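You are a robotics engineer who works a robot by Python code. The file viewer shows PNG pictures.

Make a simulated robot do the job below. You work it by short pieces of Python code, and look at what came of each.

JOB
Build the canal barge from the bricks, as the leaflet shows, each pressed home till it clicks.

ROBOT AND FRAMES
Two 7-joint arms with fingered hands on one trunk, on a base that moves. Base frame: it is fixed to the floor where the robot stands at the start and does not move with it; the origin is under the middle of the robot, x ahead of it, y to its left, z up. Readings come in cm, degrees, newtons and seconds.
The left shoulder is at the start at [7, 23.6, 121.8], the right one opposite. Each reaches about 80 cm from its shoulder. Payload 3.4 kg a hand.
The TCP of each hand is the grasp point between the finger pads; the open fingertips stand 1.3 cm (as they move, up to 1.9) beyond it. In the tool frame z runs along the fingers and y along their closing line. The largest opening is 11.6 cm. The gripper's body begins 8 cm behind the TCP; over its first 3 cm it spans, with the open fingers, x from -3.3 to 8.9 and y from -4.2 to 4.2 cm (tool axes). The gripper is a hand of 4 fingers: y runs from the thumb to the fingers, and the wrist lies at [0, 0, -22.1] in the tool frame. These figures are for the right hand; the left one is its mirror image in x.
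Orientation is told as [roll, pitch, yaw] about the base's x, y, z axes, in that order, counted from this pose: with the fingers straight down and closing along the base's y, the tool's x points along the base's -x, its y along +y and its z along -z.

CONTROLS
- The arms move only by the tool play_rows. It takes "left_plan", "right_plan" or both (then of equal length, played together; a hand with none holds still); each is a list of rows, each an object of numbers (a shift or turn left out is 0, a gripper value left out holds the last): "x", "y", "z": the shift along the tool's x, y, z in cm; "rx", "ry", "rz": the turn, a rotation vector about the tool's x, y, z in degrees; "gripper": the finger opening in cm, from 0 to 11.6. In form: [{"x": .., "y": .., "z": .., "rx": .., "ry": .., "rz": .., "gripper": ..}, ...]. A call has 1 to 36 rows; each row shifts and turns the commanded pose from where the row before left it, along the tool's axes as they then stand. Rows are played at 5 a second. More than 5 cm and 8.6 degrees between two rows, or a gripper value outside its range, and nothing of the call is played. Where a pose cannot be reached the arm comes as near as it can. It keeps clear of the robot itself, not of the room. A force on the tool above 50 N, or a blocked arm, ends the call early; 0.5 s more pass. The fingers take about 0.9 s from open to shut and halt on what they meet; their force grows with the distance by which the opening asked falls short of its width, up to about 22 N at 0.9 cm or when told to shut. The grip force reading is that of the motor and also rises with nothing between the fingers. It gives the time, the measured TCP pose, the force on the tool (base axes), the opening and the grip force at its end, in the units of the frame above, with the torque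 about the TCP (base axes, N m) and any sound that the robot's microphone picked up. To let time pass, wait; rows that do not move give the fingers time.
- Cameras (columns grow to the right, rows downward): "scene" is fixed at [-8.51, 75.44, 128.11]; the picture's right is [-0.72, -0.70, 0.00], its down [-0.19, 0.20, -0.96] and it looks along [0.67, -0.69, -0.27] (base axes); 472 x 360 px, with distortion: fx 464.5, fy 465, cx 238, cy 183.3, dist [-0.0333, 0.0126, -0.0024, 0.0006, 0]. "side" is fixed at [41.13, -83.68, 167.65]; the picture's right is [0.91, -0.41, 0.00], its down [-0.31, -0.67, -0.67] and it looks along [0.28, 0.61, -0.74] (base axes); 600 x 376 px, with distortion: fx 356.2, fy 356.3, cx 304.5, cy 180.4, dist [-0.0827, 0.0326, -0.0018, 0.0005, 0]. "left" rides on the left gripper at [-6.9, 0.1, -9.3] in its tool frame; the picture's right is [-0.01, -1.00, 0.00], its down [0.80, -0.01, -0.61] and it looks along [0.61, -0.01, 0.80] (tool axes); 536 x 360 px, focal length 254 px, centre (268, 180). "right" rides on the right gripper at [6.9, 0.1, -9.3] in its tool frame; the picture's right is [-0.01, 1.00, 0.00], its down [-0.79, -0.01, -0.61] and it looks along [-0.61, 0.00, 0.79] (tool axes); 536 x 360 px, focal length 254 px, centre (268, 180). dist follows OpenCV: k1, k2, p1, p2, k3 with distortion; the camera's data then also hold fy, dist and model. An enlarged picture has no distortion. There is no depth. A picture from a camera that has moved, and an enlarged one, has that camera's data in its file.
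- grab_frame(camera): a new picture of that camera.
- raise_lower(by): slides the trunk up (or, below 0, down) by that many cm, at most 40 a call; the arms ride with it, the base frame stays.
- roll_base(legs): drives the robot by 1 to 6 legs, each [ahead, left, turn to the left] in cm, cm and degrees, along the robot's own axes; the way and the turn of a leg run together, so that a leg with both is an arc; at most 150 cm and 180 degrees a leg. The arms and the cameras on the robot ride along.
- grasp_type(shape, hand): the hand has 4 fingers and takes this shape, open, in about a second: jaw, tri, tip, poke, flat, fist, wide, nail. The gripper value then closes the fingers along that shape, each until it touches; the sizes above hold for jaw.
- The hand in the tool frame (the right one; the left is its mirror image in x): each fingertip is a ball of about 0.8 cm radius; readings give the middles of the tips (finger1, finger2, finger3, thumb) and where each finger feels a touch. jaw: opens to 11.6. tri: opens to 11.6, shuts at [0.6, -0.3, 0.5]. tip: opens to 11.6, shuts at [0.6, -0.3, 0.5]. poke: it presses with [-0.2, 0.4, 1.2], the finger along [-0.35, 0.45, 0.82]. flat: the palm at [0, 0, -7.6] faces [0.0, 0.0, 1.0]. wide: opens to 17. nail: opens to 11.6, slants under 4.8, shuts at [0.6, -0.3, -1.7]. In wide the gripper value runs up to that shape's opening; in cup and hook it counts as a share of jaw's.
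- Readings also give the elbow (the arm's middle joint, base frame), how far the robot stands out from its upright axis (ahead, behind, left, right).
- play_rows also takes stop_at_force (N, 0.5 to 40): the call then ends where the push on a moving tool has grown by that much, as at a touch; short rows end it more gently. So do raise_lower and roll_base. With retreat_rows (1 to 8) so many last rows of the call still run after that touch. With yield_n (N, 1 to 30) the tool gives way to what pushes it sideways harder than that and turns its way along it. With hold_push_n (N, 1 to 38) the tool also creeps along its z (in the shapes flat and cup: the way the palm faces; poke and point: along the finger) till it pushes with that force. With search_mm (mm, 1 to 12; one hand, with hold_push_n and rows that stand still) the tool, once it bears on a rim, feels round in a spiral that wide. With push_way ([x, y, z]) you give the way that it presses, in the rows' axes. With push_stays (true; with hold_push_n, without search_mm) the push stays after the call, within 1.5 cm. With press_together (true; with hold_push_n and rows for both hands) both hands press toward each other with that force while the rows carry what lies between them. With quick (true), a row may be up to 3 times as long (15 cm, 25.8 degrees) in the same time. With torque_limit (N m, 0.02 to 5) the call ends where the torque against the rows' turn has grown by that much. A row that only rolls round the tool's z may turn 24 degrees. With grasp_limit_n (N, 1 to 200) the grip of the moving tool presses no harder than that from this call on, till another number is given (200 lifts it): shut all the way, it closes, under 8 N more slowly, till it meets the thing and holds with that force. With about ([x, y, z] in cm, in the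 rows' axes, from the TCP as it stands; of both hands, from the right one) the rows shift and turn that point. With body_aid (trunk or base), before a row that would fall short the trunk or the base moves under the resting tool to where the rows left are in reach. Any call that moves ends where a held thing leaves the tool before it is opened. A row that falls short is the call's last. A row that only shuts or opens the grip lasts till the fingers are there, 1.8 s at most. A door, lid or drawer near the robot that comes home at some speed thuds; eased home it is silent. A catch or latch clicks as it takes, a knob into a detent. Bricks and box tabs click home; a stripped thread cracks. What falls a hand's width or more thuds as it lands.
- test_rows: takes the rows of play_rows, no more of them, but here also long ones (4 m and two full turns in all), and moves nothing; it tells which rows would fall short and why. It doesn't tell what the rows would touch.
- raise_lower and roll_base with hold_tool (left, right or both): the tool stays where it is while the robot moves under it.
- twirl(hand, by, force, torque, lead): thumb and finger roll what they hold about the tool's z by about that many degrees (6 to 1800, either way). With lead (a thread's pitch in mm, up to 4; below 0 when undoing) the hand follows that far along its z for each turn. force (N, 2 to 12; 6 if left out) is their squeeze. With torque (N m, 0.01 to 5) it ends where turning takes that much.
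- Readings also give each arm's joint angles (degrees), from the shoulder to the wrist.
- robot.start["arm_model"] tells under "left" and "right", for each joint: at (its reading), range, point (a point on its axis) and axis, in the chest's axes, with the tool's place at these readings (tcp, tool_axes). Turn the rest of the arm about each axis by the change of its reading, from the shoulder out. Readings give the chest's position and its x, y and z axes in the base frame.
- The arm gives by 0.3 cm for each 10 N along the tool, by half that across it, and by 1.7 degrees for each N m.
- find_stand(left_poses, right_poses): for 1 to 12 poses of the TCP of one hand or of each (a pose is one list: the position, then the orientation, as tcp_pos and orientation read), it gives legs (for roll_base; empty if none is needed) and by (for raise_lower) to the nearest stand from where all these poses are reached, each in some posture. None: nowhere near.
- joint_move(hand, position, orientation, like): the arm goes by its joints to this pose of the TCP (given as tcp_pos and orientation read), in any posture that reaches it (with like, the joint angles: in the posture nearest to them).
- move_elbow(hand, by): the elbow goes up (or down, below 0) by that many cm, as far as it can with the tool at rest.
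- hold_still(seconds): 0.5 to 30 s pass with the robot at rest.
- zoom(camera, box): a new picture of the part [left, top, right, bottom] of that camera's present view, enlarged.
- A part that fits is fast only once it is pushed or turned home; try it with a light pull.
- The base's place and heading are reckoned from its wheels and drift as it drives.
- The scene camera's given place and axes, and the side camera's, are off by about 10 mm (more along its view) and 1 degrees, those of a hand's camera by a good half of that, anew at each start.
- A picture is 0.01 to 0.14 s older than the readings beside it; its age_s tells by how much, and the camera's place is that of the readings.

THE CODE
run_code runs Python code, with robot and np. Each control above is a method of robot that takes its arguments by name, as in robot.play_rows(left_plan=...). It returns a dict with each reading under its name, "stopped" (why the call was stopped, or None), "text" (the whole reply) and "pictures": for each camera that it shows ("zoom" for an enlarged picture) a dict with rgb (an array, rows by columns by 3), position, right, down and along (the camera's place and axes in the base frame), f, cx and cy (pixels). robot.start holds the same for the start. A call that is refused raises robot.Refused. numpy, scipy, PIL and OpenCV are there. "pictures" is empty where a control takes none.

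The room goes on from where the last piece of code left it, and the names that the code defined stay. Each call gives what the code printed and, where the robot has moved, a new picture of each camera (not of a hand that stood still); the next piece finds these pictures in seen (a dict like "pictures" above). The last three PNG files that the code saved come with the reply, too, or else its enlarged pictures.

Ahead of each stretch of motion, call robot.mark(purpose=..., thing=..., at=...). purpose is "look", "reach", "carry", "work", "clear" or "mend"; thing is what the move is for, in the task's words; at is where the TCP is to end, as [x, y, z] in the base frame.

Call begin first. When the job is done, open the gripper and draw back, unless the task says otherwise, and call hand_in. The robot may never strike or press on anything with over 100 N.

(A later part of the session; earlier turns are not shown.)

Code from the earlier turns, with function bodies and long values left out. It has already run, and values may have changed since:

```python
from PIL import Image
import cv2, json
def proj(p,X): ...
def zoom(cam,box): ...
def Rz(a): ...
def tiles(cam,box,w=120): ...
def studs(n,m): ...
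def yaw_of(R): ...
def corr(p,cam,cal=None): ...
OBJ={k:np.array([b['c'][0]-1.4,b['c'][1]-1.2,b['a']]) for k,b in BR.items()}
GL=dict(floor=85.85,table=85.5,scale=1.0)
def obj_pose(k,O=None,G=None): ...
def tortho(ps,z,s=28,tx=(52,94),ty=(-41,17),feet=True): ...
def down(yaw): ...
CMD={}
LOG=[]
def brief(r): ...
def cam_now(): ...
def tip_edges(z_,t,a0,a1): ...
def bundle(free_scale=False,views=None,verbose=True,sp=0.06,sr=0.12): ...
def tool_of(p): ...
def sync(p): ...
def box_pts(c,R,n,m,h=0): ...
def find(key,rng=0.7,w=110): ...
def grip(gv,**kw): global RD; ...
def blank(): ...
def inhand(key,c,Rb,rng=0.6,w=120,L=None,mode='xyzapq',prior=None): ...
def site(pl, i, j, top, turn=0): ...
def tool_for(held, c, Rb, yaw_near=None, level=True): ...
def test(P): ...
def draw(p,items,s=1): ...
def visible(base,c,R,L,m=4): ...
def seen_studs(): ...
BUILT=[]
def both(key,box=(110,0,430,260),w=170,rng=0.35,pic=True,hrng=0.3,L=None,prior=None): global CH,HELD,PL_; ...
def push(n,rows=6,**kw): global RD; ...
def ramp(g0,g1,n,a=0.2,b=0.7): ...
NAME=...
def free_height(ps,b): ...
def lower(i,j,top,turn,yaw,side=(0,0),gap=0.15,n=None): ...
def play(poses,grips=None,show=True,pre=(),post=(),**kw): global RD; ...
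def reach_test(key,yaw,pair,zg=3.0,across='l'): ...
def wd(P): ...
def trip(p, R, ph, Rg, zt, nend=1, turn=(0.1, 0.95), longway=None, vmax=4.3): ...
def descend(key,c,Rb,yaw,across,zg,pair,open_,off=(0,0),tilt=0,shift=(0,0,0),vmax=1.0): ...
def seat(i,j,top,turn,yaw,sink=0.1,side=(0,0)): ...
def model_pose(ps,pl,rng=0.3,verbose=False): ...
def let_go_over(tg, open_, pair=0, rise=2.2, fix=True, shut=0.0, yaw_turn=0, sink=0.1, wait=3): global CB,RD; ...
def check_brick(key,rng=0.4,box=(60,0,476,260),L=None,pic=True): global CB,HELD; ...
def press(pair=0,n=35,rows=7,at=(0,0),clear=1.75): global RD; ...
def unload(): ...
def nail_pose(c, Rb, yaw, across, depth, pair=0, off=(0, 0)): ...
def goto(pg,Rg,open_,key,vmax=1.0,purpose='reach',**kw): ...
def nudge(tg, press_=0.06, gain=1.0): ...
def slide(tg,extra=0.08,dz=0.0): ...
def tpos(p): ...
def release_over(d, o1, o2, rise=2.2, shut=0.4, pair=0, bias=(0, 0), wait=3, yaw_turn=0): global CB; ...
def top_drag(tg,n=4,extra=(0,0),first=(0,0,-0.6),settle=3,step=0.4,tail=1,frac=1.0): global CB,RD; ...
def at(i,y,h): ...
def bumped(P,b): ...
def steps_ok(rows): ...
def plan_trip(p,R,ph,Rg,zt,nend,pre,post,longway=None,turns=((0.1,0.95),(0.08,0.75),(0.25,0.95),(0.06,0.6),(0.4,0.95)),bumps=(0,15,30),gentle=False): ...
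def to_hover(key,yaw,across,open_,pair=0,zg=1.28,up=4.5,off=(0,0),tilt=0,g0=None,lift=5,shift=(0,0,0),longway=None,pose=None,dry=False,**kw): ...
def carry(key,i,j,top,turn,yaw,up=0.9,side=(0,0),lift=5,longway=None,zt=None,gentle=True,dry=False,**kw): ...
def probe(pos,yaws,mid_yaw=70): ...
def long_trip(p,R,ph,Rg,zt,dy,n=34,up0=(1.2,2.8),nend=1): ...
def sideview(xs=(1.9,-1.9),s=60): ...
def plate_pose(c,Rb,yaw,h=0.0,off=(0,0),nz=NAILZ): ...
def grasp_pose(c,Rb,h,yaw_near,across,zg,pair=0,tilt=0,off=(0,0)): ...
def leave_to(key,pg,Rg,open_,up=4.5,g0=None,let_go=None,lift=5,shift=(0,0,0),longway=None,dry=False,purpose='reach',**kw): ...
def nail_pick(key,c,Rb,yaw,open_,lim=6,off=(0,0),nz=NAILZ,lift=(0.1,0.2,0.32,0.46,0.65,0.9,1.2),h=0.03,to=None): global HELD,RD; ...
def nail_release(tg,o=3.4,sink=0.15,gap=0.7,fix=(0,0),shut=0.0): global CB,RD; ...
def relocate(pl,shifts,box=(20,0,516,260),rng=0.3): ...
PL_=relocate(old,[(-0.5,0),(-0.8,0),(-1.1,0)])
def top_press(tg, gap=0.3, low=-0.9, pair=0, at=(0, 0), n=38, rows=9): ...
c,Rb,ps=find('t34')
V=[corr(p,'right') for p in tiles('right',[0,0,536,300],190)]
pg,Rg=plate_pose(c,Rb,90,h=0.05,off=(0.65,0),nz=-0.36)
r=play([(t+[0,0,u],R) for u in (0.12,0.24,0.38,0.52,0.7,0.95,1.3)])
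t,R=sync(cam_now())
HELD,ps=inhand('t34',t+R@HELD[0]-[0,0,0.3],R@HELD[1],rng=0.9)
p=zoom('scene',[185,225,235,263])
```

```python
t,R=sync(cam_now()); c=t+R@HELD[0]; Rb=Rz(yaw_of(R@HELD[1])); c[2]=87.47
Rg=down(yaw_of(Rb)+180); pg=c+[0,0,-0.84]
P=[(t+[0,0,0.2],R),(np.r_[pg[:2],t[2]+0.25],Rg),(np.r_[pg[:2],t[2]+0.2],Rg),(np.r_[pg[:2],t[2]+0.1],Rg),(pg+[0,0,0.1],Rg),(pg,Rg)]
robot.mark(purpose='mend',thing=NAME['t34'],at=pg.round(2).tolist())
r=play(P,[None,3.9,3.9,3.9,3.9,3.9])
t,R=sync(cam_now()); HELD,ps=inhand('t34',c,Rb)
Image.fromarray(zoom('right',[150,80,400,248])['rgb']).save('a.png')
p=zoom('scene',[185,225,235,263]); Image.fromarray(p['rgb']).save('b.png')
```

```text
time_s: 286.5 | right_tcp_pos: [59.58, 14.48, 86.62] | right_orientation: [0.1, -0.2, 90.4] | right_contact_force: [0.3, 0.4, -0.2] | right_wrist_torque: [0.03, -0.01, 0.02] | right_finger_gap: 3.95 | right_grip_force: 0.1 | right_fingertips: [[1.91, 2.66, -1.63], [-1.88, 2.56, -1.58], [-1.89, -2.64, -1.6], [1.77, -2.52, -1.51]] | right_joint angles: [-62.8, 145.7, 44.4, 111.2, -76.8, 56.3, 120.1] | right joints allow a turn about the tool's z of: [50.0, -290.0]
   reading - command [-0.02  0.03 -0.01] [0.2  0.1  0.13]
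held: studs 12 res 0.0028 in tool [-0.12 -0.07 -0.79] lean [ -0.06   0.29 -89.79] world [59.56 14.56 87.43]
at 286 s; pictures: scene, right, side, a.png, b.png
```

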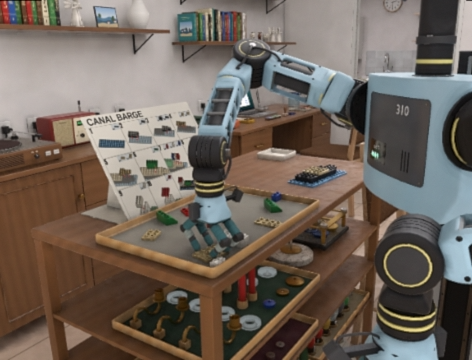

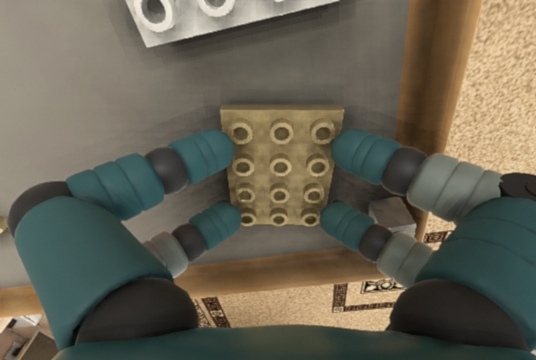

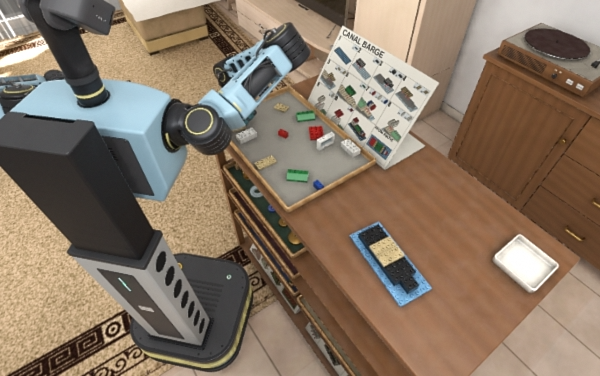

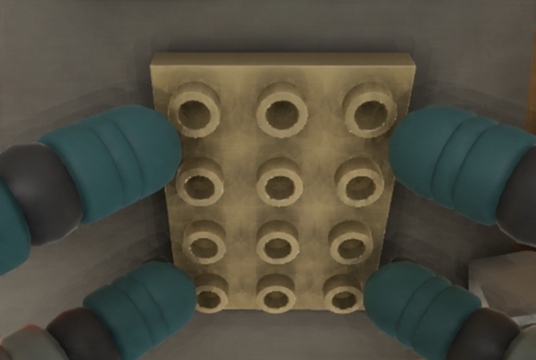

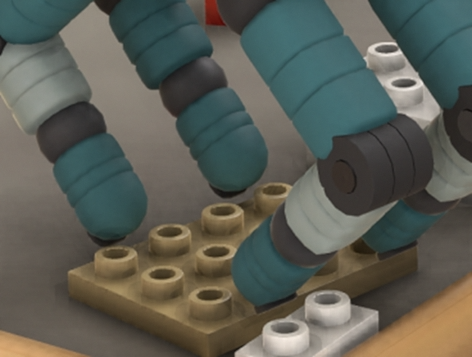

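```python
r=robot.play_rows(right_plan=[dict(x=-0.12,y=-0.05,z=0.08),dict(z=0.0),dict(z=0.1,gripper=0.0),dict(z=0.04),dict(z=0.0),dict(z=0.0)],grasp_limit_n=6); RD=r; LOG.append(r); brief(r)
t,R=sync(cam_now()); HELD,ps=inhand('t34',c,Rb)
Image.fromarray(zoom('right',[150,80,400,248])['rgb']).save('a.png')
p=zoom('scene',[185,225,235,263]); Image.fromarray(p['rgb']).save('b.png')
```

```text
time_s: 288.1 | right_tcp_pos: [59.7, 14.64, 86.53] | right_orientation: [0.2, -0.2, 90.3] | right_contact_force: [-0.9, -0.2, 2.4] | right_mean force: [0.27, -0.16, 2.89] | right_wrist_torque: [-0.02, 0.01, -0.02] | right_finger_gap: 2.79 | right_grip_force: 5.6 | right_fingertips: [[1.9, 2.36, -1.67], [-1.88, 2.31, -1.74], [-1.88, -2.23, -1.73], [1.89, -2.18, -1.72]] | right_touch: [[2.3, 2.09, -0.88], [-2.22, 2.07, -0.77], [-2.35, -2.01, -0.92], [2.33, -2.05, -0.9]] | right_joint angles: [-63.2, 145.9, 44.4, 110.5, -76.6, 56.1, 119.7] | right joints allow a turn about the tool's z of: [50.0, -290.0]
held: studs 10 res 0.0052 in tool [ 0.08  0.01 -0.93] lean [  0.17   0.54 -89.68] world [59.73 14.42 87.5 ]
at 288 s; pictures: scene, right, side, a.png, b.png
```

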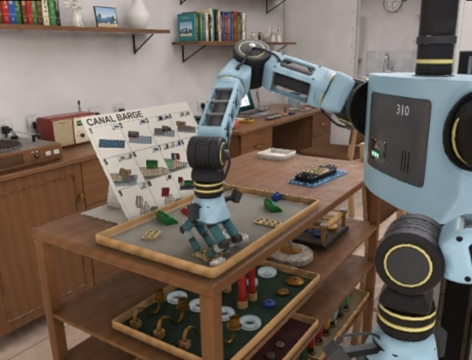

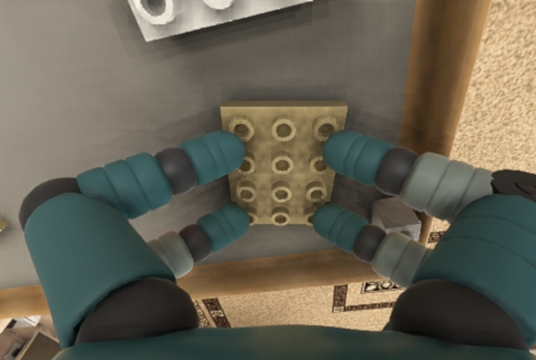

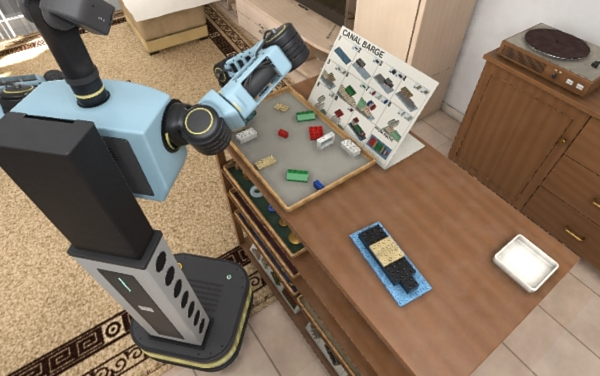

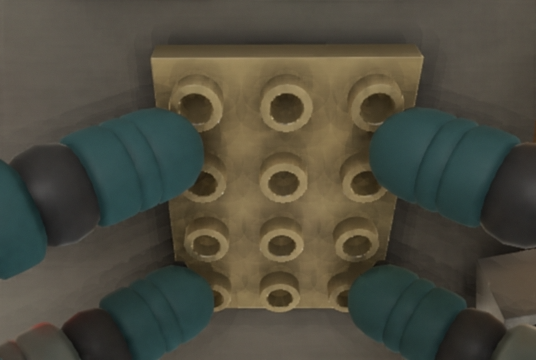

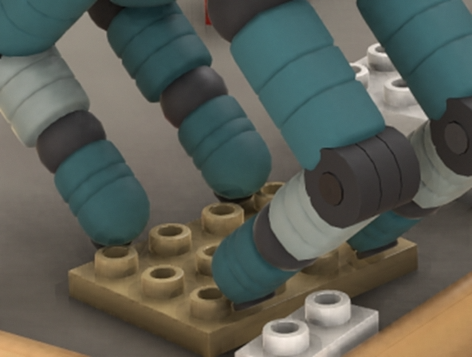

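```python
r=robot.play_rows(right_plan=[dict(z=0.12),dict(z=0.12),dict(z=0.0),dict(z=0.0)]); RD=r; LOG.append(r); brief(r)
t,R=sync(cam_now()); HELD,ps=inhand('t34',c,Rb)
robot.mark(purpose='carry',thing=NAME['t34'],at=[79.4,-45,88.9])
r=play([(t+[0,0,u],R) for u in (0.15,0.3,0.45,0.62,0.85,1.1,1.4)])
t,R=sync(cam_now()); HELD,ps=inhand('t34',t+R@HELD[0]-[0,0,0.2],R@HELD[1],rng=0.9)
Image.fromarray(zoom('right',[150,80,400,248])['rgb']).save('a.png')
p=zoom('scene',[185,222,235,260]); Image.fromarray(p['rgb']).save('b.png')
```

```text
time_s: 289.0 | right_tcp_pos: [59.7, 14.64, 86.52] | right_orientation: [0.2, -0.2, 90.3] | right_contact_force: [-1.0, -1.6, 6.7] | right_mean force: [-0.51, -1.5, 7.04] | right_wrist_torque: [-0.02, 0.04, 0.01] | right_finger_gap: 2.79 | right_grip_force: 5.9 | right_fingertips: [[1.9, 2.36, -1.67], [-1.88, 2.31, -1.74], [-1.88, -2.23, -1.73], [1.89, -2.18, -1.72]] | right_touch: [[2.29, 2.15, -0.95], [-2.25, 2.09, -0.87], [-2.3, -1.99, -0.85], [2.3, -2.04, -0.89]] | right_joint angles: [-63.4, 146.0, 44.4, 110.3, -76.5, 56.1, 119.5] | right joints allow a turn about the tool's z of: [50.0, -290.0]
held: studs 10 res 0.0052 in tool [ 0.08  0.01 -0.93] lean [  0.16   0.52 -89.67] world [59.74 14.42 87.5 ]
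time_s: 290.8 | right_tcp_pos: [59.7, 14.61, 87.52] | right_orientation: [0.1, -0.2, 90.4] | right_contact_force: [-0.6, 0.3, -0.4] | right_wrist_torque: [0.01, 0.0, -0.01] | right_finger_gap: 2.78 | right_grip_force: 6.1 | right_fingertips: [[1.9, 2.36, -1.67], [-1.88, 2.31, -1.74], [-1.88, -2.23, -1.73], [1.89, -2.18, -1.72]] | right_touch: [[2.28, 2.04, -0.84], [-2.28, 2.11, -0.84], [-2.26, -1.95, -0.94], [2.24, -1.99, -0.87]] | right_joint angles: [-61.8, 145.5, 44.8, 111.1, -75.5, 57.1, 119.3] | right joints allow a turn about the tool's z of: [50.0, -290.0]
   reading - command [-0.05  0.1  -0.45] [-0.02 -0.01  0.18]
held: studs 10 res 0.0061 in tool [ 0.09  0.01 -0.93] lean [  0.24   0.52 -89.62] world [59.77 14.54 88.43]
at 291 s; pictures: scene, right, side, a.png, b.png
```

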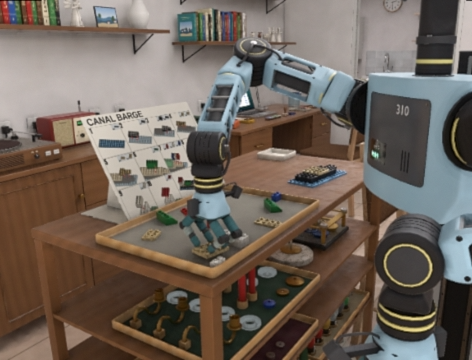

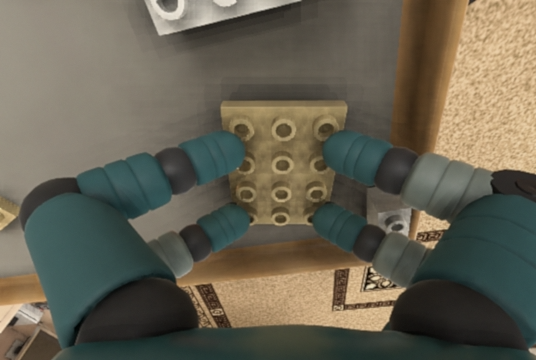

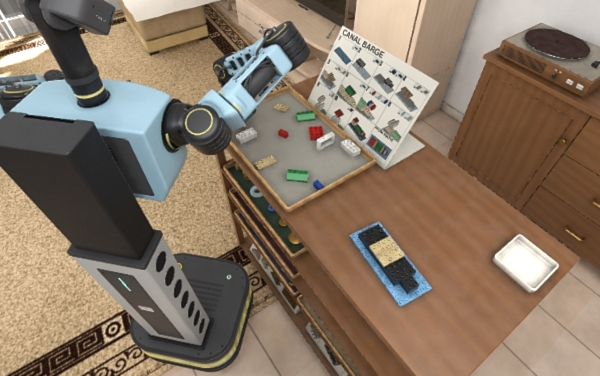

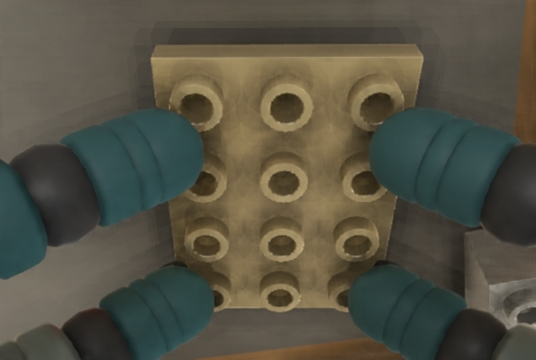

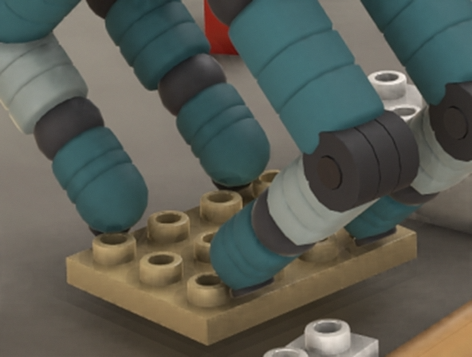

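```python
t,R=sync(cam_now()); cb=t+R@HELD[0]; Rb_=R@HELD[1]
p=corr(zoom('scene',[188,236,228,266]),'scene'); im=np.array(Image.fromarray(p['rgb']).resize((944,int(p['rgb'].shape[0]*2)),Image.BICUBIC)); im=np.clip(im*1.7,0,255).astype(np.uint8)
raw=im.copy()
for s in studs(4,3):
    for dz,col in ((0,(255,0,0)),(-0.36,(0,255,255))):
        a=np.linspace(0,6.28,24); pts=cb+(Rb_@(s+np.c_[.48*np.cos(a),.48*np.sin(a),dz+0*a]).T).T
        for u in proj(p,pts)*2: cv2.circle(im,(int(u[0]),int(u[1])),1,col,-1)
for tip in RD['right_fingertips']:
    for dx in (-.45,.45):
        q=t+R@np.array([tip[0]+dx,tip[1],tip[2]+1.0]); u=proj(p,q[None])[0]*2; cv2.circle(im,(int(u[0]),int(u[1])),3,(255,255,0),-1)
Image.fromarray(np.vstack([raw,im])).save('a.png')
```

```text
at 291 s; pictures: a.png
```

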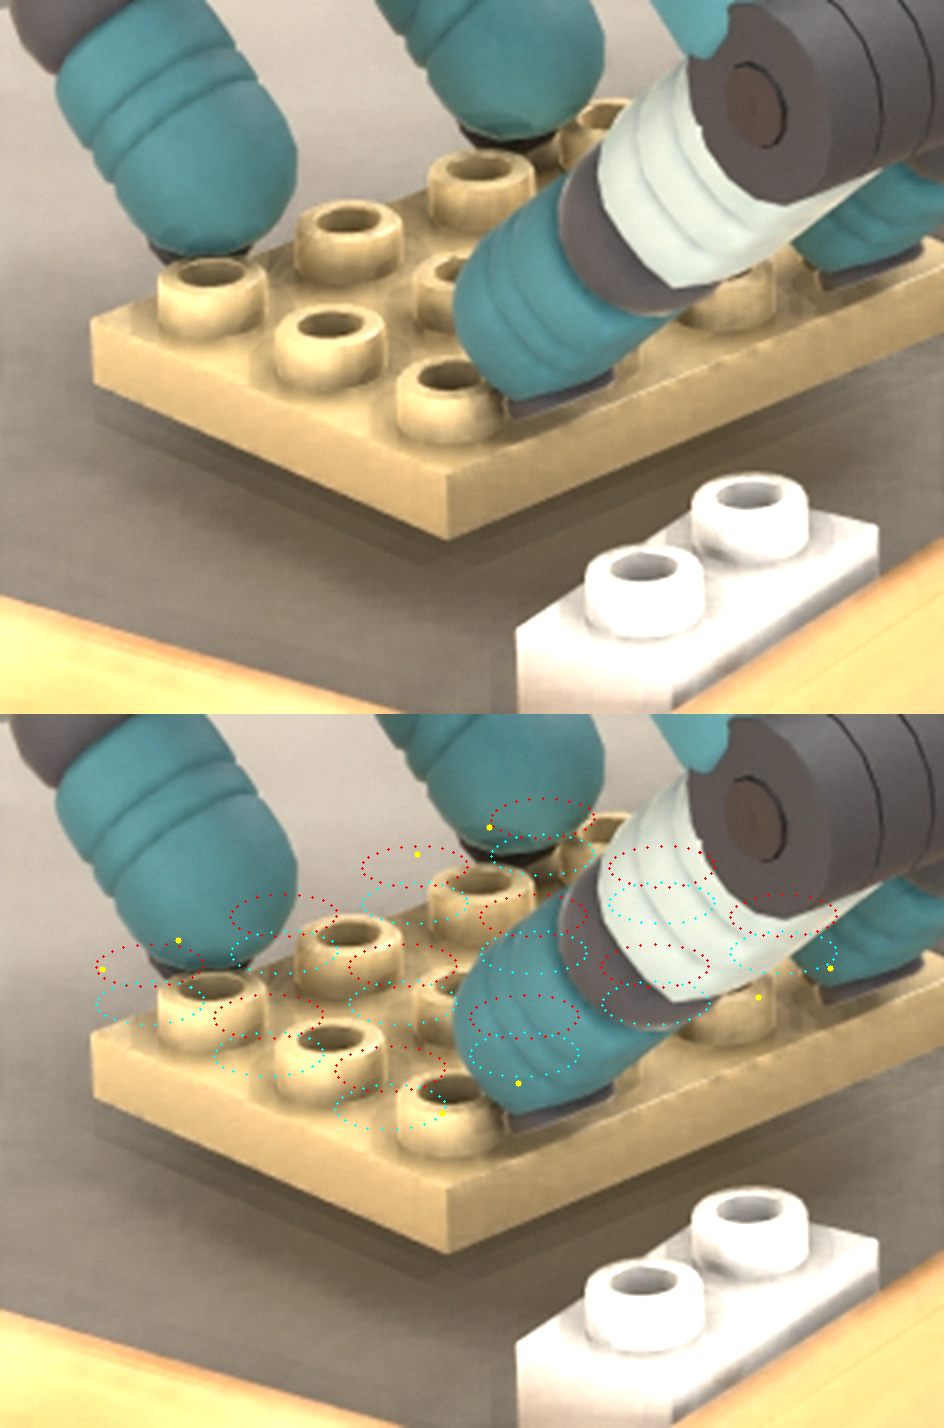

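```python
_trip=trip
def trip(p,R,ph,Rg,zt,nend=1,turn=(0.1,0.95),longway=None,vmax=None): return _trip(p,R,ph,Rg,zt,nend,turn,longway,vmax or VM)
VM=3.2
P=carry('t34',2,2.5,2.56,90,184,up=0.9,lift=2.8,dry=True); print(np.round([p for p,R in P[:9]],1).tolist())
r=carry('t34',2,2.5,2.56,90,184,up=0.9,lift=2.8); VM=4.3
both('t34',box=(20,0,516,260))
p=zoom('scene',[280,140,350,193]); Image.fromarray(p['rgb']).save('b.png')
```

```text
turn (0.12, 0.88) bump 0 rows 30
[[59.8, 14.6, 87.6], [59.8, 14.6, 87.7], [59.8, 14.6, 88.4], [60.0, 14.4, 89.4], [60.6, 13.6, 90.4], [61.7, 12.1, 91.1], [63.0, 10.2, 91.5], [64.4, 7.8, 91.8], [65.9, 5.1, 92.0]]
turn (0.12, 0.88) bump 0 rows 30
time_s: 298.1 | right_tcp_pos: [79.28, -44.91, 90.44] | right_orientation: [0.7, 0.4, -175.8] | right_contact_force: [-0.6, 0.6, -0.2] | right_wrist_torque: [0.01, -0.04, 0.02] | right_finger_gap: 2.7 | right_grip_force: 4.0 | right_fingertips: [[1.88, 2.22, -1.78], [-1.98, 2.19, -1.82], [-1.85, -2.08, -1.83], [1.89, -2.18, -1.72]] | right_touch: [[2.18, 2.05, -0.79], [-2.37, 2.06, -0.9], [-2.29, -1.98, -0.94], [2.23, -2.17, -0.84]] | right_joint angles: [-60.6, 30.6, 87.7, 101.8, -114.2, 106.7, -88.6] | right joints allow a turn about the tool's z of: [260.0, -80.0]
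   reading - command [-0.    0.03  0.59] [-0.27 -0.01  0.09]
model: studs 23 res 0.005 moved [-0.    0.09  0.07] lean [  0.04  -0.01 -85.79]
held: studs 9 res 0.0064 in tool [-0.02 -0.05 -0.87] lean [-0.68  0.99  4.53] world [ 79.25 -44.83  91.36]
brick at i,j,top 1.9770463274784253 2.430810783222554 4.363 turn [90.31  1.03 -0.67]
at 298 s; pictures: scene, right, side, a.png, b.png
```

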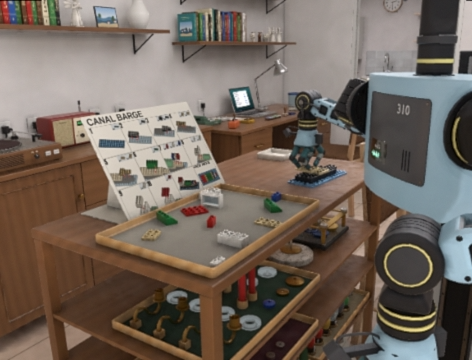

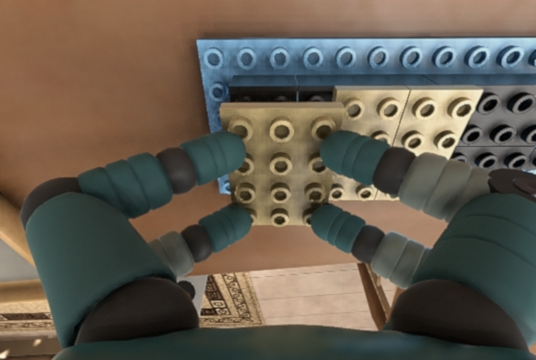

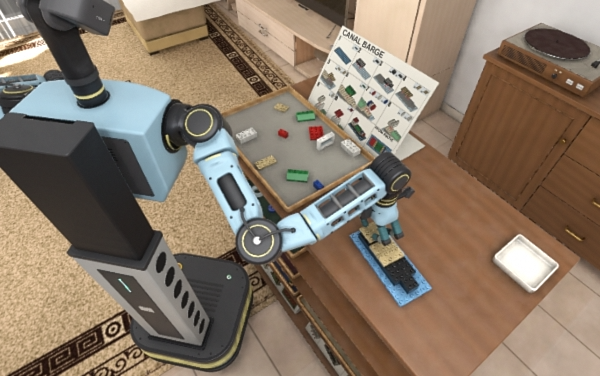

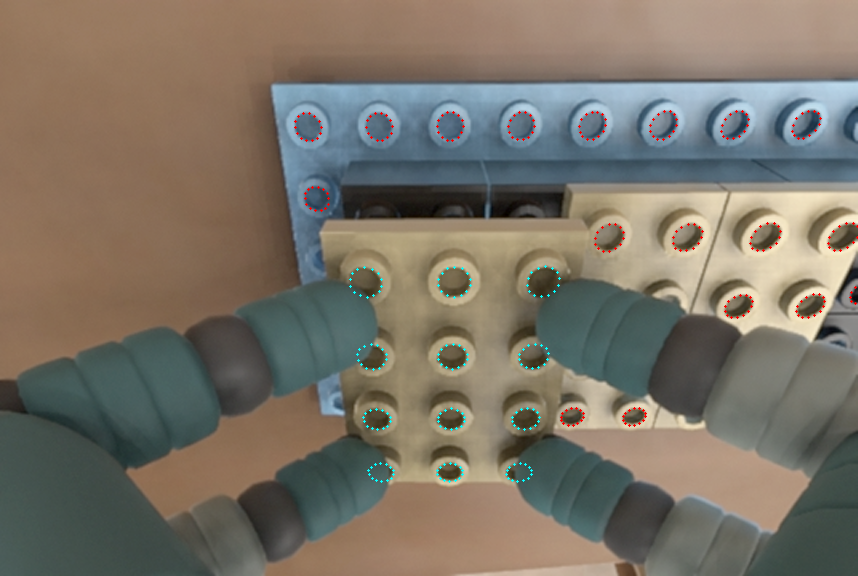

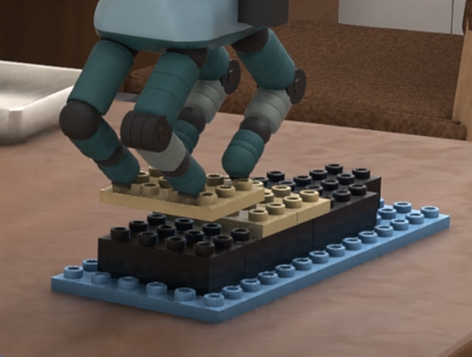

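```python
TG=(2,2.5,2.56,90,184)
r=seat(*TG,sink=0.12,side=(-0.04,0))
both('t34',box=(20,0,516,260))
p=zoom('scene',[283,150,338,191]); Image.fromarray(p['rgb']).save('b.png')
```

```text
time_s: 299.7 | right_tcp_pos: [79.39, -44.9, 88.97] | right_orientation: [0.1, 1.6, -176.4] | right_contact_force: [0.5, -0.1, 3.8] | right_wrist_torque: [0.02, -0.04, -0.02] | right_finger_gap: 2.7 | right_grip_force: 5.8 | right_fingertips: [[1.88, 2.22, -1.78], [-1.98, 2.19, -1.82], [-1.85, -2.08, -1.83], [1.89, -2.18, -1.72]] | right_touch: [[2.26, 2.04, -0.76], [-2.28, 1.99, -0.85], [-2.35, -2.01, -0.98], [2.21, -2.01, -0.85]] | right_joint angles: [-59.7, 29.2, 85.8, 101.6, -115.1, 103.9, -88.8] | right joints allow a turn about the tool's z of: [270.0, -80.0]
   reading - command [-0.02 -0.04  0.08] [-0.08 -0.11 -0.21]
model: studs 20 res 0.0057 moved [-0.07 -0.06  0.03] lean [ -0.08   0.04 -85.77]
held: studs 9 res 0.0074 in tool [-0.06 -0.05 -0.87] lean [0.56 1.04 4.28] world [ 79.27 -44.93  89.9 ]
brick at i,j,top 2.006967269732068 2.482408274992305 2.862 turn [90.04  0.96  0.52]
at 300 s; pictures: scene, right, side, a.png, b.png
```

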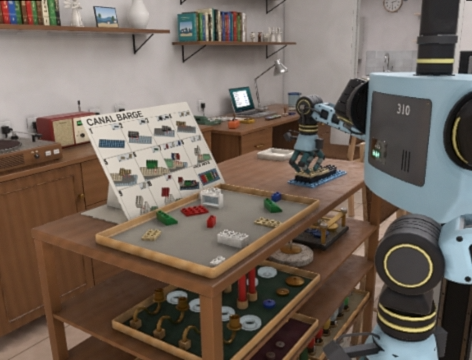

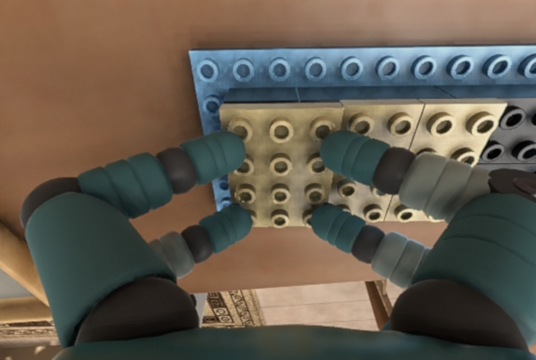

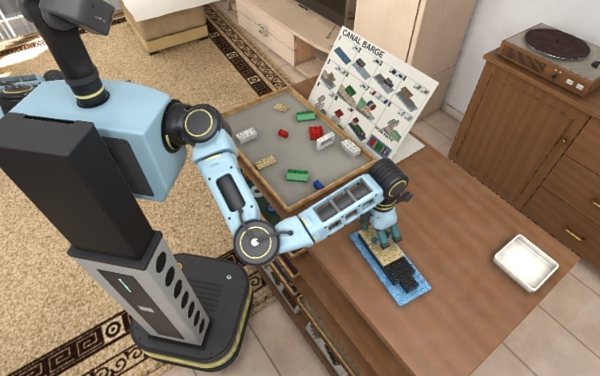

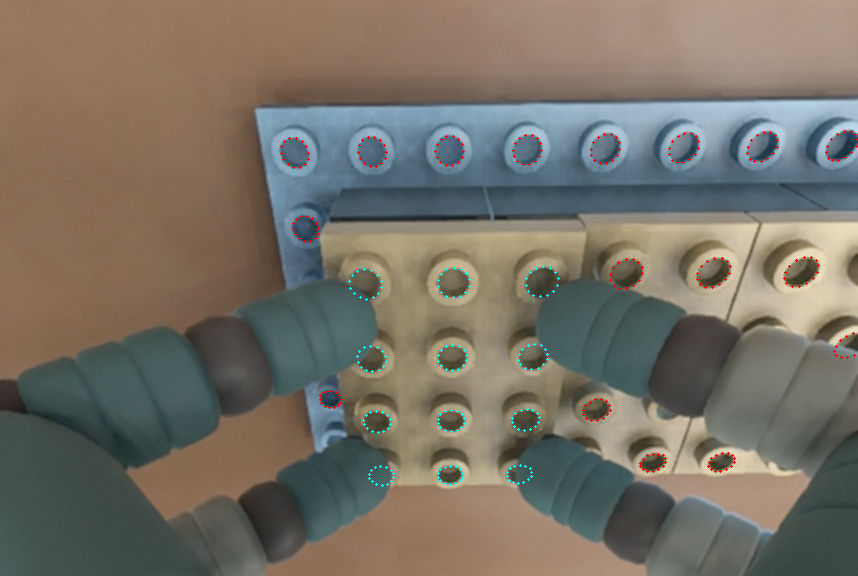

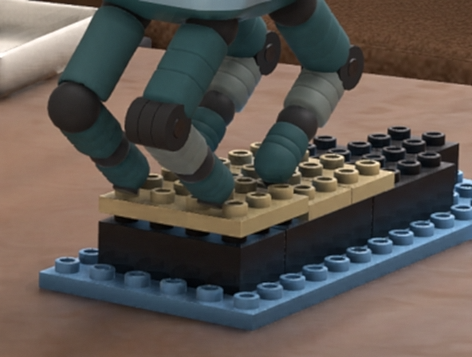

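```python
robot.mark(purpose='work',thing=NAME['t34'],at=[79.4,-44.9,88.4])
r=push(38,10)
CB=site(PL_,2,2.5,2.6,90); check_brick('t34',rng=0.3,box=(20,0,516,260))
p=zoom('scene',[283,150,338,191]); Image.fromarray(p['rgb']).save('b.png')
```

```text
time_s: 302.0 | right_tcp_pos: [79.43, -44.78, 88.21] | right_orientation: [0.4, 2.2, -176.2] | right_contact_force: [3.6, -1.1, 37.5] | right_mean force: [2.15, -1.18, 26.73] | right_wrist_torque: [0.09, -0.11, 0.01] | right_finger_gap: 2.98 | right_grip_force: 6.3 | right_fingertips: [[2.0, 2.29, -1.8], [-1.86, 2.32, -1.79], [-1.83, -2.0, -1.9], [1.88, -2.13, -1.89]] | right_touch: [[2.25, 2.1, -1.01], [-2.34, 2.15, -0.93], [-2.23, -1.85, -1.16], [2.05, -1.88, -1.11]] | right_joint angles: [-59.3, 29.1, 84.4, 100.6, -115.7, 102.0, -89.4] | right joints allow a turn about the tool's z of: [270.0, -80.0] | heard: click
model: studs 20 res 0.0064 moved [-0.03  0.05 -0.14] lean [  0.06   0.03 -85.77]
held: studs 9 res 0.0055 in tool [-0.07  0.04 -1.16] lean [0.19 0.37 4.22] world [ 79.23 -44.88  89.42]
brick at i,j,top 2.006463937674077 2.485137230869847 2.531 turn [90.    0.43  0.16]
at 302 s; pictures: scene, right, side, a.png, b.png
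```

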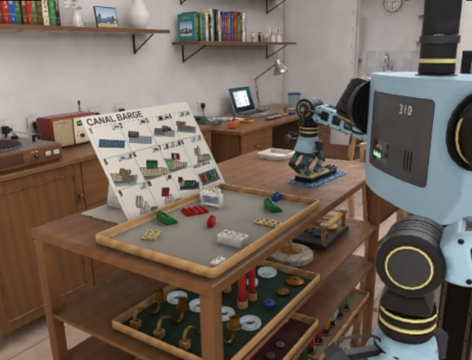

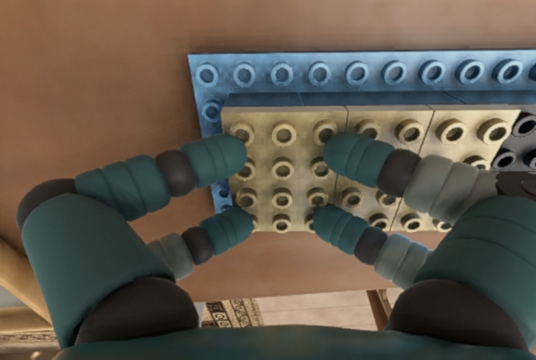

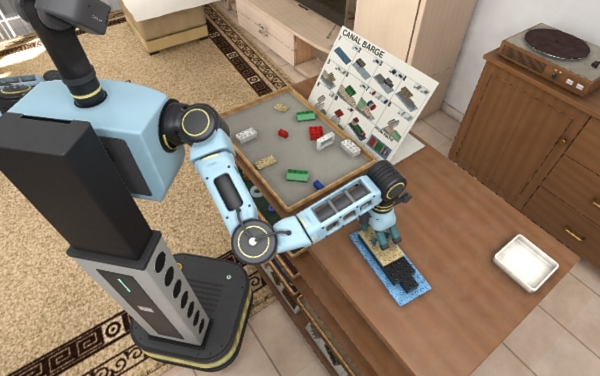

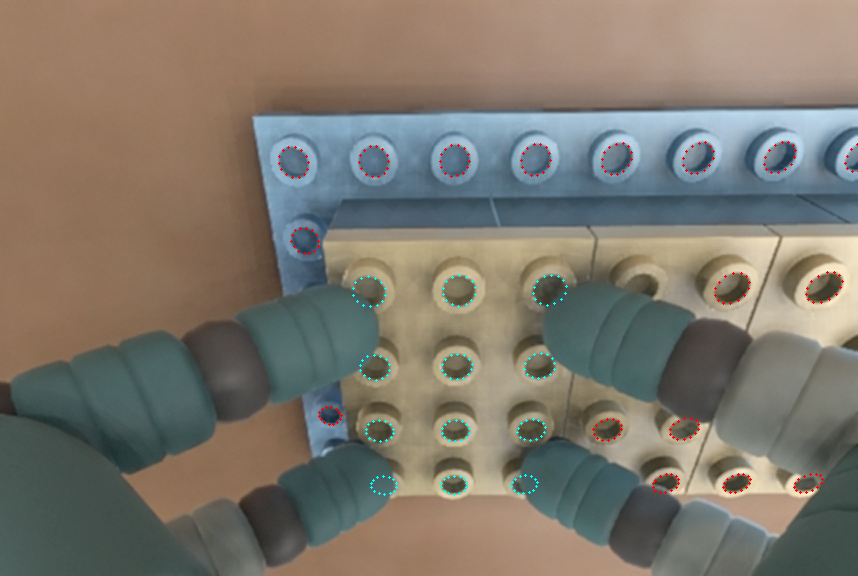

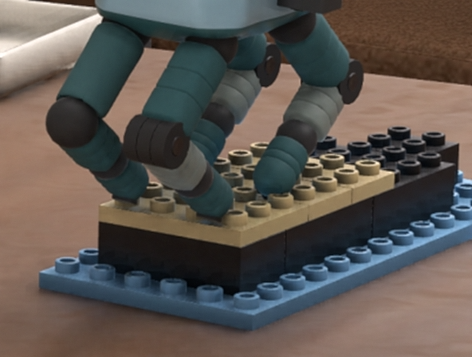

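```python
BUILT.append(dict(key='t34',i=(1,3),j=(1,4),top=2.56))
pa,R=sync(cam_now()); unload(); p,R=CMD['right']; R2=down(184)
robot.mark(purpose='clear',thing=NAME['t34'],at=(pa+[0,0,5]).round(1).tolist())
r=play([(p+(pa-p)*.5,R),(p+(pa-p)*.9,R),(pa+[0,0,.15],R),(pa+[0,0,.5],R),(pa+[0,0,1.5],R),(pa+[0,0,3.2],R2),(pa+[0,0,4.5],R2)],[None,3.6,3.6,3.6,3.6,3.6,3.6],show=False)
both(None,box=(20,0,516,260),pic=False)
robot.mark(purpose='reach',thing=NAME['t3'],at=[62.6,-7.1,86.4])
r=robot.roll_base(legs=[[-4.5,0,0]]); RD=r; print(r['text'])
sync(cam_now()); old=PL_; both(None,box=(20,0,516,260),rng=0.45)
```

```text
model: studs 44 res 0.0053 moved [ 0.17 -0.15  0.09] lean [ -0.04   0.01 -85.75]
time_s: 305.2
left_tcp_pos: [6.99, 27.01, 85.85]
left_orientation: [0.1, -0.2, 56.7]
left_contact_force: [0.2, -0.1, -0.4]
left_wrist_torque: [0.04, -0.02, 0.01]
left_finger_gap: 11.59
left_grip_force: 0.0
left_shape: jaw
left_fingertips: [[-1.87, 6.57, 0.52], [1.86, 6.68, 0.46], [1.89, -6.7, 0.47], [-1.89, -6.58, 0.45]]
left_joint angles: [71.8, 100.5, -93.2, 137.2, -102.9, 73.5, -51.6]
left_elbow: [-19.61, 16.7, 116.22]
right_tcp_pos: [76.79, -48.86, 92.9]
right_orientation: [-0.6, -0.6, -176.1]
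right_contact_force: [-0.8, 0.7, 0.7]
right_wrist_torque: [0.02, -0.01, -0.02]
right_finger_gap: 3.54
right_grip_force: 0.0
right_shape: nail
right_fingertips: [[1.91, 2.54, -1.58], [-1.91, 2.47, -1.74], [-1.92, -2.43, -1.66], [1.91, -2.52, -1.78]]
right_joint angles: [-62.9, 32.9, 91.2, 100.5, -110.7, 109.8, -87.8]
right_elbow: [47.53, -47.82, 106.19]
trunk travel left (down, up): [-66.5, 27.5]
robot x, y, heading: [20.29, -15.02, 56.9]
stands out: [37.6, 26.5, 56.4, 74.1]
chest position: [20.47, -16.99, 116.12]
chest axes: [[0.5499, 0.8352, 0.0108], [-0.8352, 0.5498, 0.0093], [0.0018, -0.0142, 0.9999]]
model: studs 45 res 0.0048 moved [-0.1   0.04 -0.05] lean [ -0.2    0.07 -85.82]
at 305 s; pictures: scene, right, left, side, a.png
```

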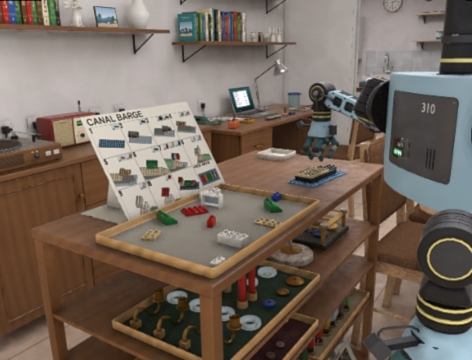

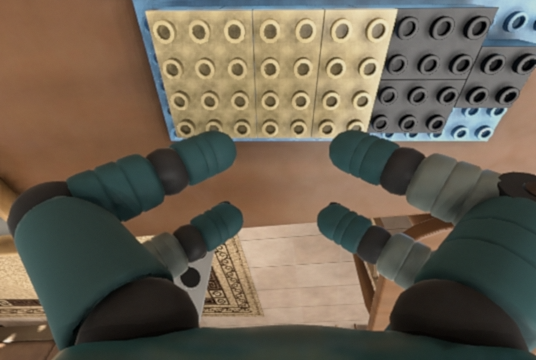

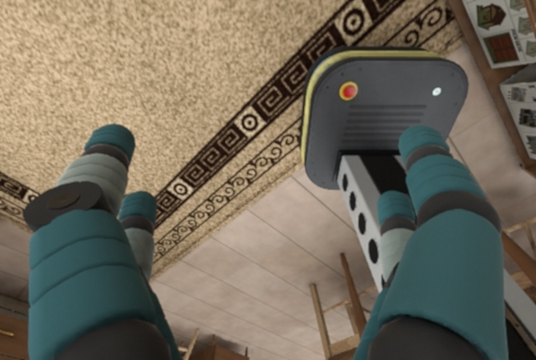

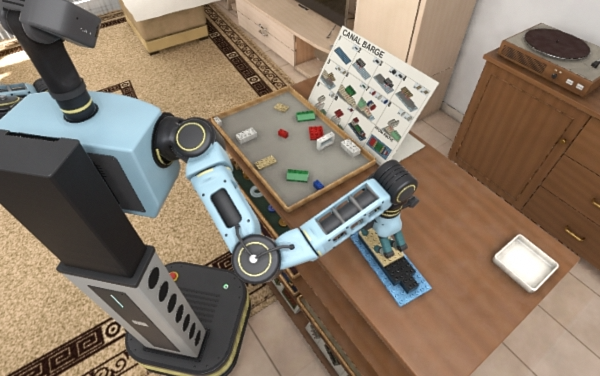

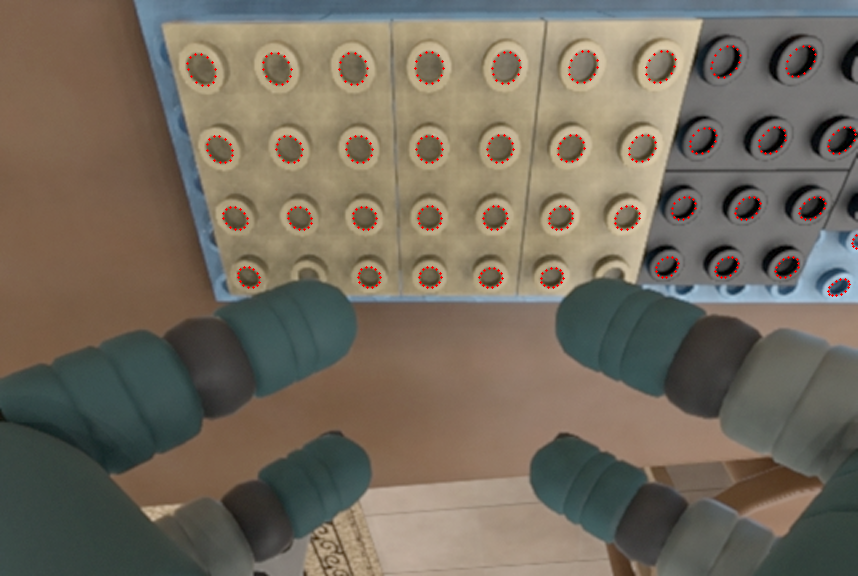

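```python
SHO=np.array([44.0,-23.9,116.0])
ps=[corr(p,'right') for p in tiles('right',[100,0,536,150],150)]
for b in BUILT[-6:]: free_height(ps,b)
def stud_pose(c,Rb,yaw,zs=-1.06):
    pg,Rg=grasp_pose(c,Rb,0.64,yaw,'w',0,0,0); pg[2]=c[2]+zs; return pg,Rg
KEY='t3'; c,Rb=obj_pose('t3'); pg,Rg=stud_pose(c,Rb,190); print(pg)
r=leave_to('t3',pg,Rg,2.6,g0=3.6,up=3.0,lift=0.5)
c,Rb,ps=find('t3')
Image.fromarray(zoom('right',[90,0,450,242])['rgb']).save('a.png')
```

```text
k4 studs 7 off [0.021, -0.009, -0.039] turn -0.0
k1 studs 6 off [-0.018, 0.017, 0.025] turn -0.08
k22 studs 4 off [0.014, -0.002, -0.012] turn -0.01
t2 studs 8 off [-0.001, 0.004, 0.001] turn -0.07
t1 studs 7 off [-0.001, 0.002, 0.009] turn -0.02
t34 studs 12 off [0.006, 0.004, 0.018] turn 0.0
[62.65 -7.11 86.36]
turn (0.1, 0.95) bump 0 rows 15
time_s: 309.5 | right_tcp_pos: [62.44, -6.9, 89.19] | right_orientation: [0.1, -0.2, -170.4] | right_contact_force: [-0.3, 0.1, -0.2] | right_wrist_torque: [0.02, -0.02, -0.01] | right_finger_gap: 2.58 | right_grip_force: 0.1 | right_fingertips: [[1.92, 2.09, -1.81], [-1.87, 2.19, -1.68], [-1.83, -2.16, -1.75], [1.83, -2.19, -1.73]] | right_joint angles: [-42.1, 89.1, 31.1, 139.8, -98.7, 84.1, 6.9] | right joints allow a turn about the tool's z of: [170.0, -170.0]
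   reading - command [-0.21  0.21 -0.17] [-0.13  0.18  0.05]
t3 studs 8 at [62.69 -7.14 87.39] yaw -170.32 vs map [ 0.04 -0.02 -0.03] 0.13 res 0.002
at 309 s; pictures: scene, right, side, a.png
```

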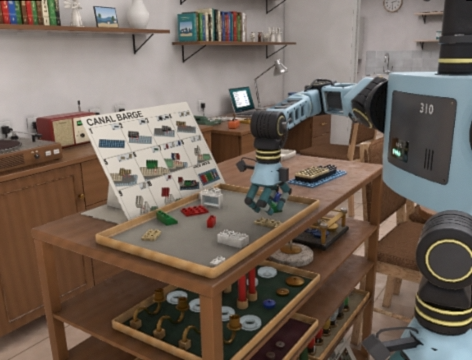

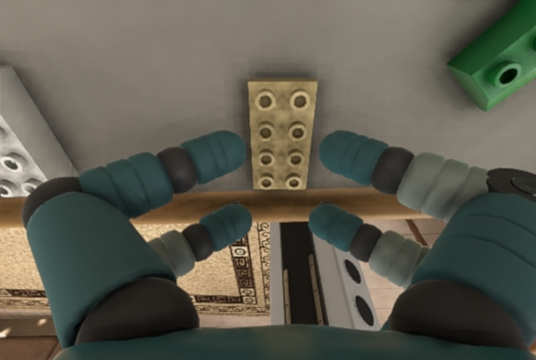

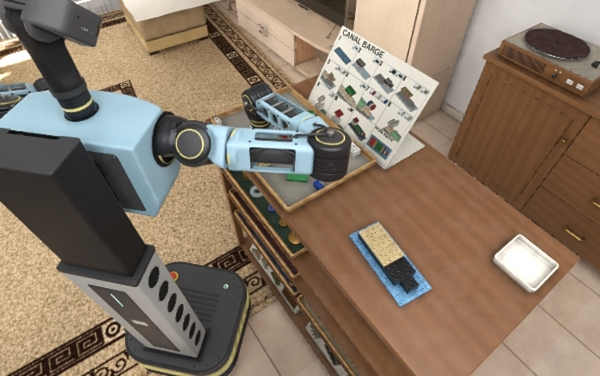

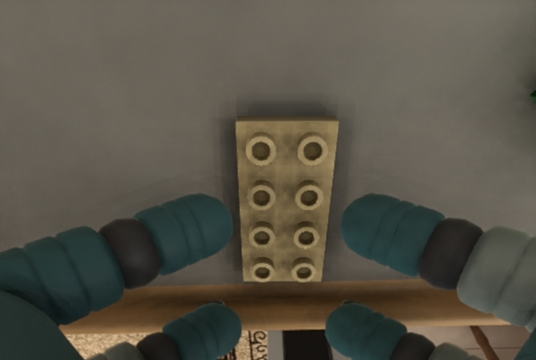

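```python
pg,Rg=stud_pose(c,Rb,190,-1.04)
r=goto(pg,Rg,2.6,'t3')
t,R=sync(cam_now()); HELD,ps=inhand('t3',c,Rb)
def stud_close(key,zs,lim=6,to=None,lift=(0.15,0.3,0.45,0.62,0.85,1.1,1.4)):
    global RD,HELD
    e=HELD[0]-np.array([0,0,zs]); rows=[]
    if abs(e[0])>0.07 or abs(e[2])>0.04: rows=[dict(x=float(e[0]),y=float(e[1]),z=float(e[2])),dict(z=0.0)]
    rows+=[dict(gripper=0.0),dict(z=0.06),dict(z=0.06),dict(z=0.06),dict(z=0.0)]
    r=robot.play_rows(right_plan=rows,grasp_limit_n=lim); RD=r; LOG.append(r); brief(r)
    t,R=sync(cam_now()); HELD,ps=inhand(key,c,Rb)
    if lift:
        robot.mark(purpose='carry',thing=NAME[key],at=to)
        r=play([(t+[0,0,u],R) for u in lift])
        t,R=sync(cam_now()); HELD,ps=inhand(key,t+R@HELD[0]-[0,0,0.2],R@HELD[1],rng=0.9)
Image.fromarray(zoom('right',[150,80,400,248])['rgb']).save('a.png')
```

```text
time_s: 310.7 | right_tcp_pos: [62.85, -6.91, 86.45] | right_orientation: [-0.2, 0.3, -170.1] | right_contact_force: [0.4, 0.6, 0.9] | right_wrist_torque: [0.01, -0.01, 0.0] | right_finger_gap: 2.58 | right_grip_force: 0.1 | right_fingertips: [[1.92, 2.09, -1.81], [-1.87, 2.19, -1.68], [-1.83, -2.16, -1.75], [1.83, -2.19, -1.73]] | right_joint angles: [-44.6, 91.3, 27.0, 138.2, -102.9, 78.1, 7.2] | right joints allow a turn about the tool's z of: [170.0, -170.0]
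   reading - command [0.16 0.23 0.1 ] [ 0.25 -0.26  0.22]
held: studs 8 res 0.0025 in tool [-0.06  0.09 -0.99] lean [  -0.08   -0.3  -170.45] world [62.69 -7.12 87.33]
at 311 s; pictures: scene, right, side, a.png
```

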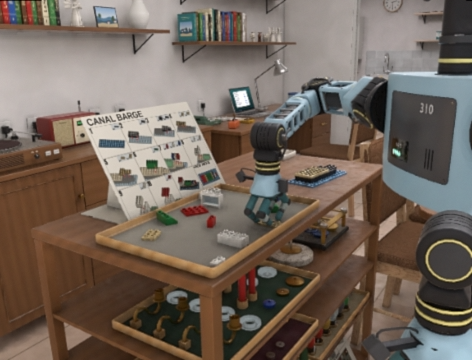

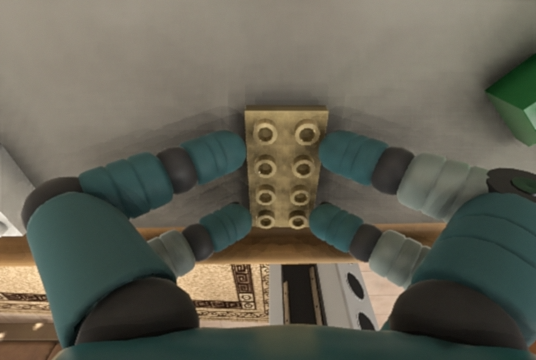

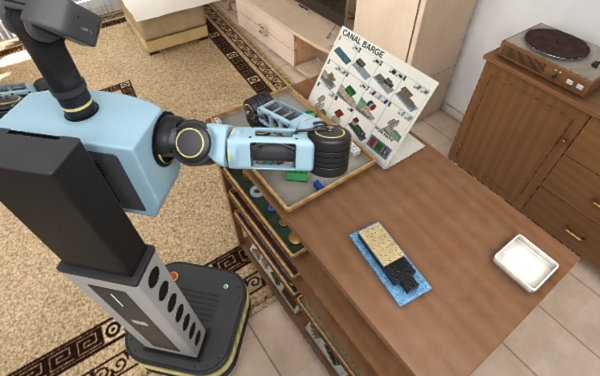

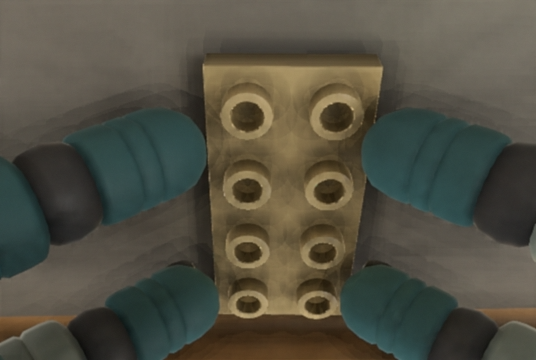

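```python
stud_close('t3',-1.12,to=[80.2,-55.3,88.9])
Image.fromarray(zoom('right',[150,80,400,248])['rgb']).save('a.png')
p=zoom('scene',[245,198,290,232]); Image.fromarray(np.clip(p['rgb']*1.5,0,255).astype(np.uint8)).save('b.png')
```

```text
time_s: 312.9 | right_tcp_pos: [62.8, -7.01, 86.26] | right_orientation: [-0.2, 0.2, -170.1] | right_contact_force: [-0.4, 1.8, 4.0] | right_wrist_torque: [-0.06, 0.0, 0.0] | right_finger_gap: 1.62 | right_grip_force: 5.8 | right_fingertips: [[1.87, 1.63, -1.84], [-1.86, 1.49, -1.9], [-1.94, -1.53, -1.82], [1.91, -1.51, -1.8]] | right_touch: [[2.21, 1.24, -1.07], [-2.31, 1.24, -1.0], [-2.31, -1.22, -0.98], [2.18, -1.13, -1.07]] | right_joint angles: [-44.7, 90.8, 26.8, 138.2, -103.3, 78.2, 6.9] | right joints allow a turn about the tool's z of: [170.0, -170.0]
held: studs 6 res 0.0064 in tool [-0.02 -0.02 -1.08] lean [  -0.12   -1.07 -170.34] world [62.76 -7.11 87.41]
time_s: 314.8 | right_tcp_pos: [62.89, -6.91, 87.5] | right_orientation: [-0.2, 0.2, -170.2] | right_contact_force: [0.0, 0.2, -0.3] | right_wrist_torque: [0.03, 0.0, 0.01] | right_finger_gap: 1.53 | right_grip_force: 4.2 | right_fingertips: [[1.87, 1.63, -1.84], [-1.86, 1.49, -1.9], [-1.94, -1.53, -1.82], [1.91, -1.51, -1.8]] | right_touch: [[2.17, 1.28, -0.93], [-2.33, 1.17, -0.97], [-2.35, -1.19, -0.99], [2.29, -1.21, -0.97]] | right_joint angles: [-43.1, 89.5, 28.2, 138.7, -101.7, 80.9, 6.3] | right joints allow a turn about the tool's z of: [170.0, -170.0]
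   reading - command [ 0.11  0.21 -0.23] [ 0.05 -0.11 -0.07]
held: studs 6 res 0.0074 in tool [-0.02  0.   -1.04] lean [  -0.46   -1.7  -170.61] world [62.95 -6.96 88.55]
at 315 s; pictures: scene, right, side, a.png, b.png
```

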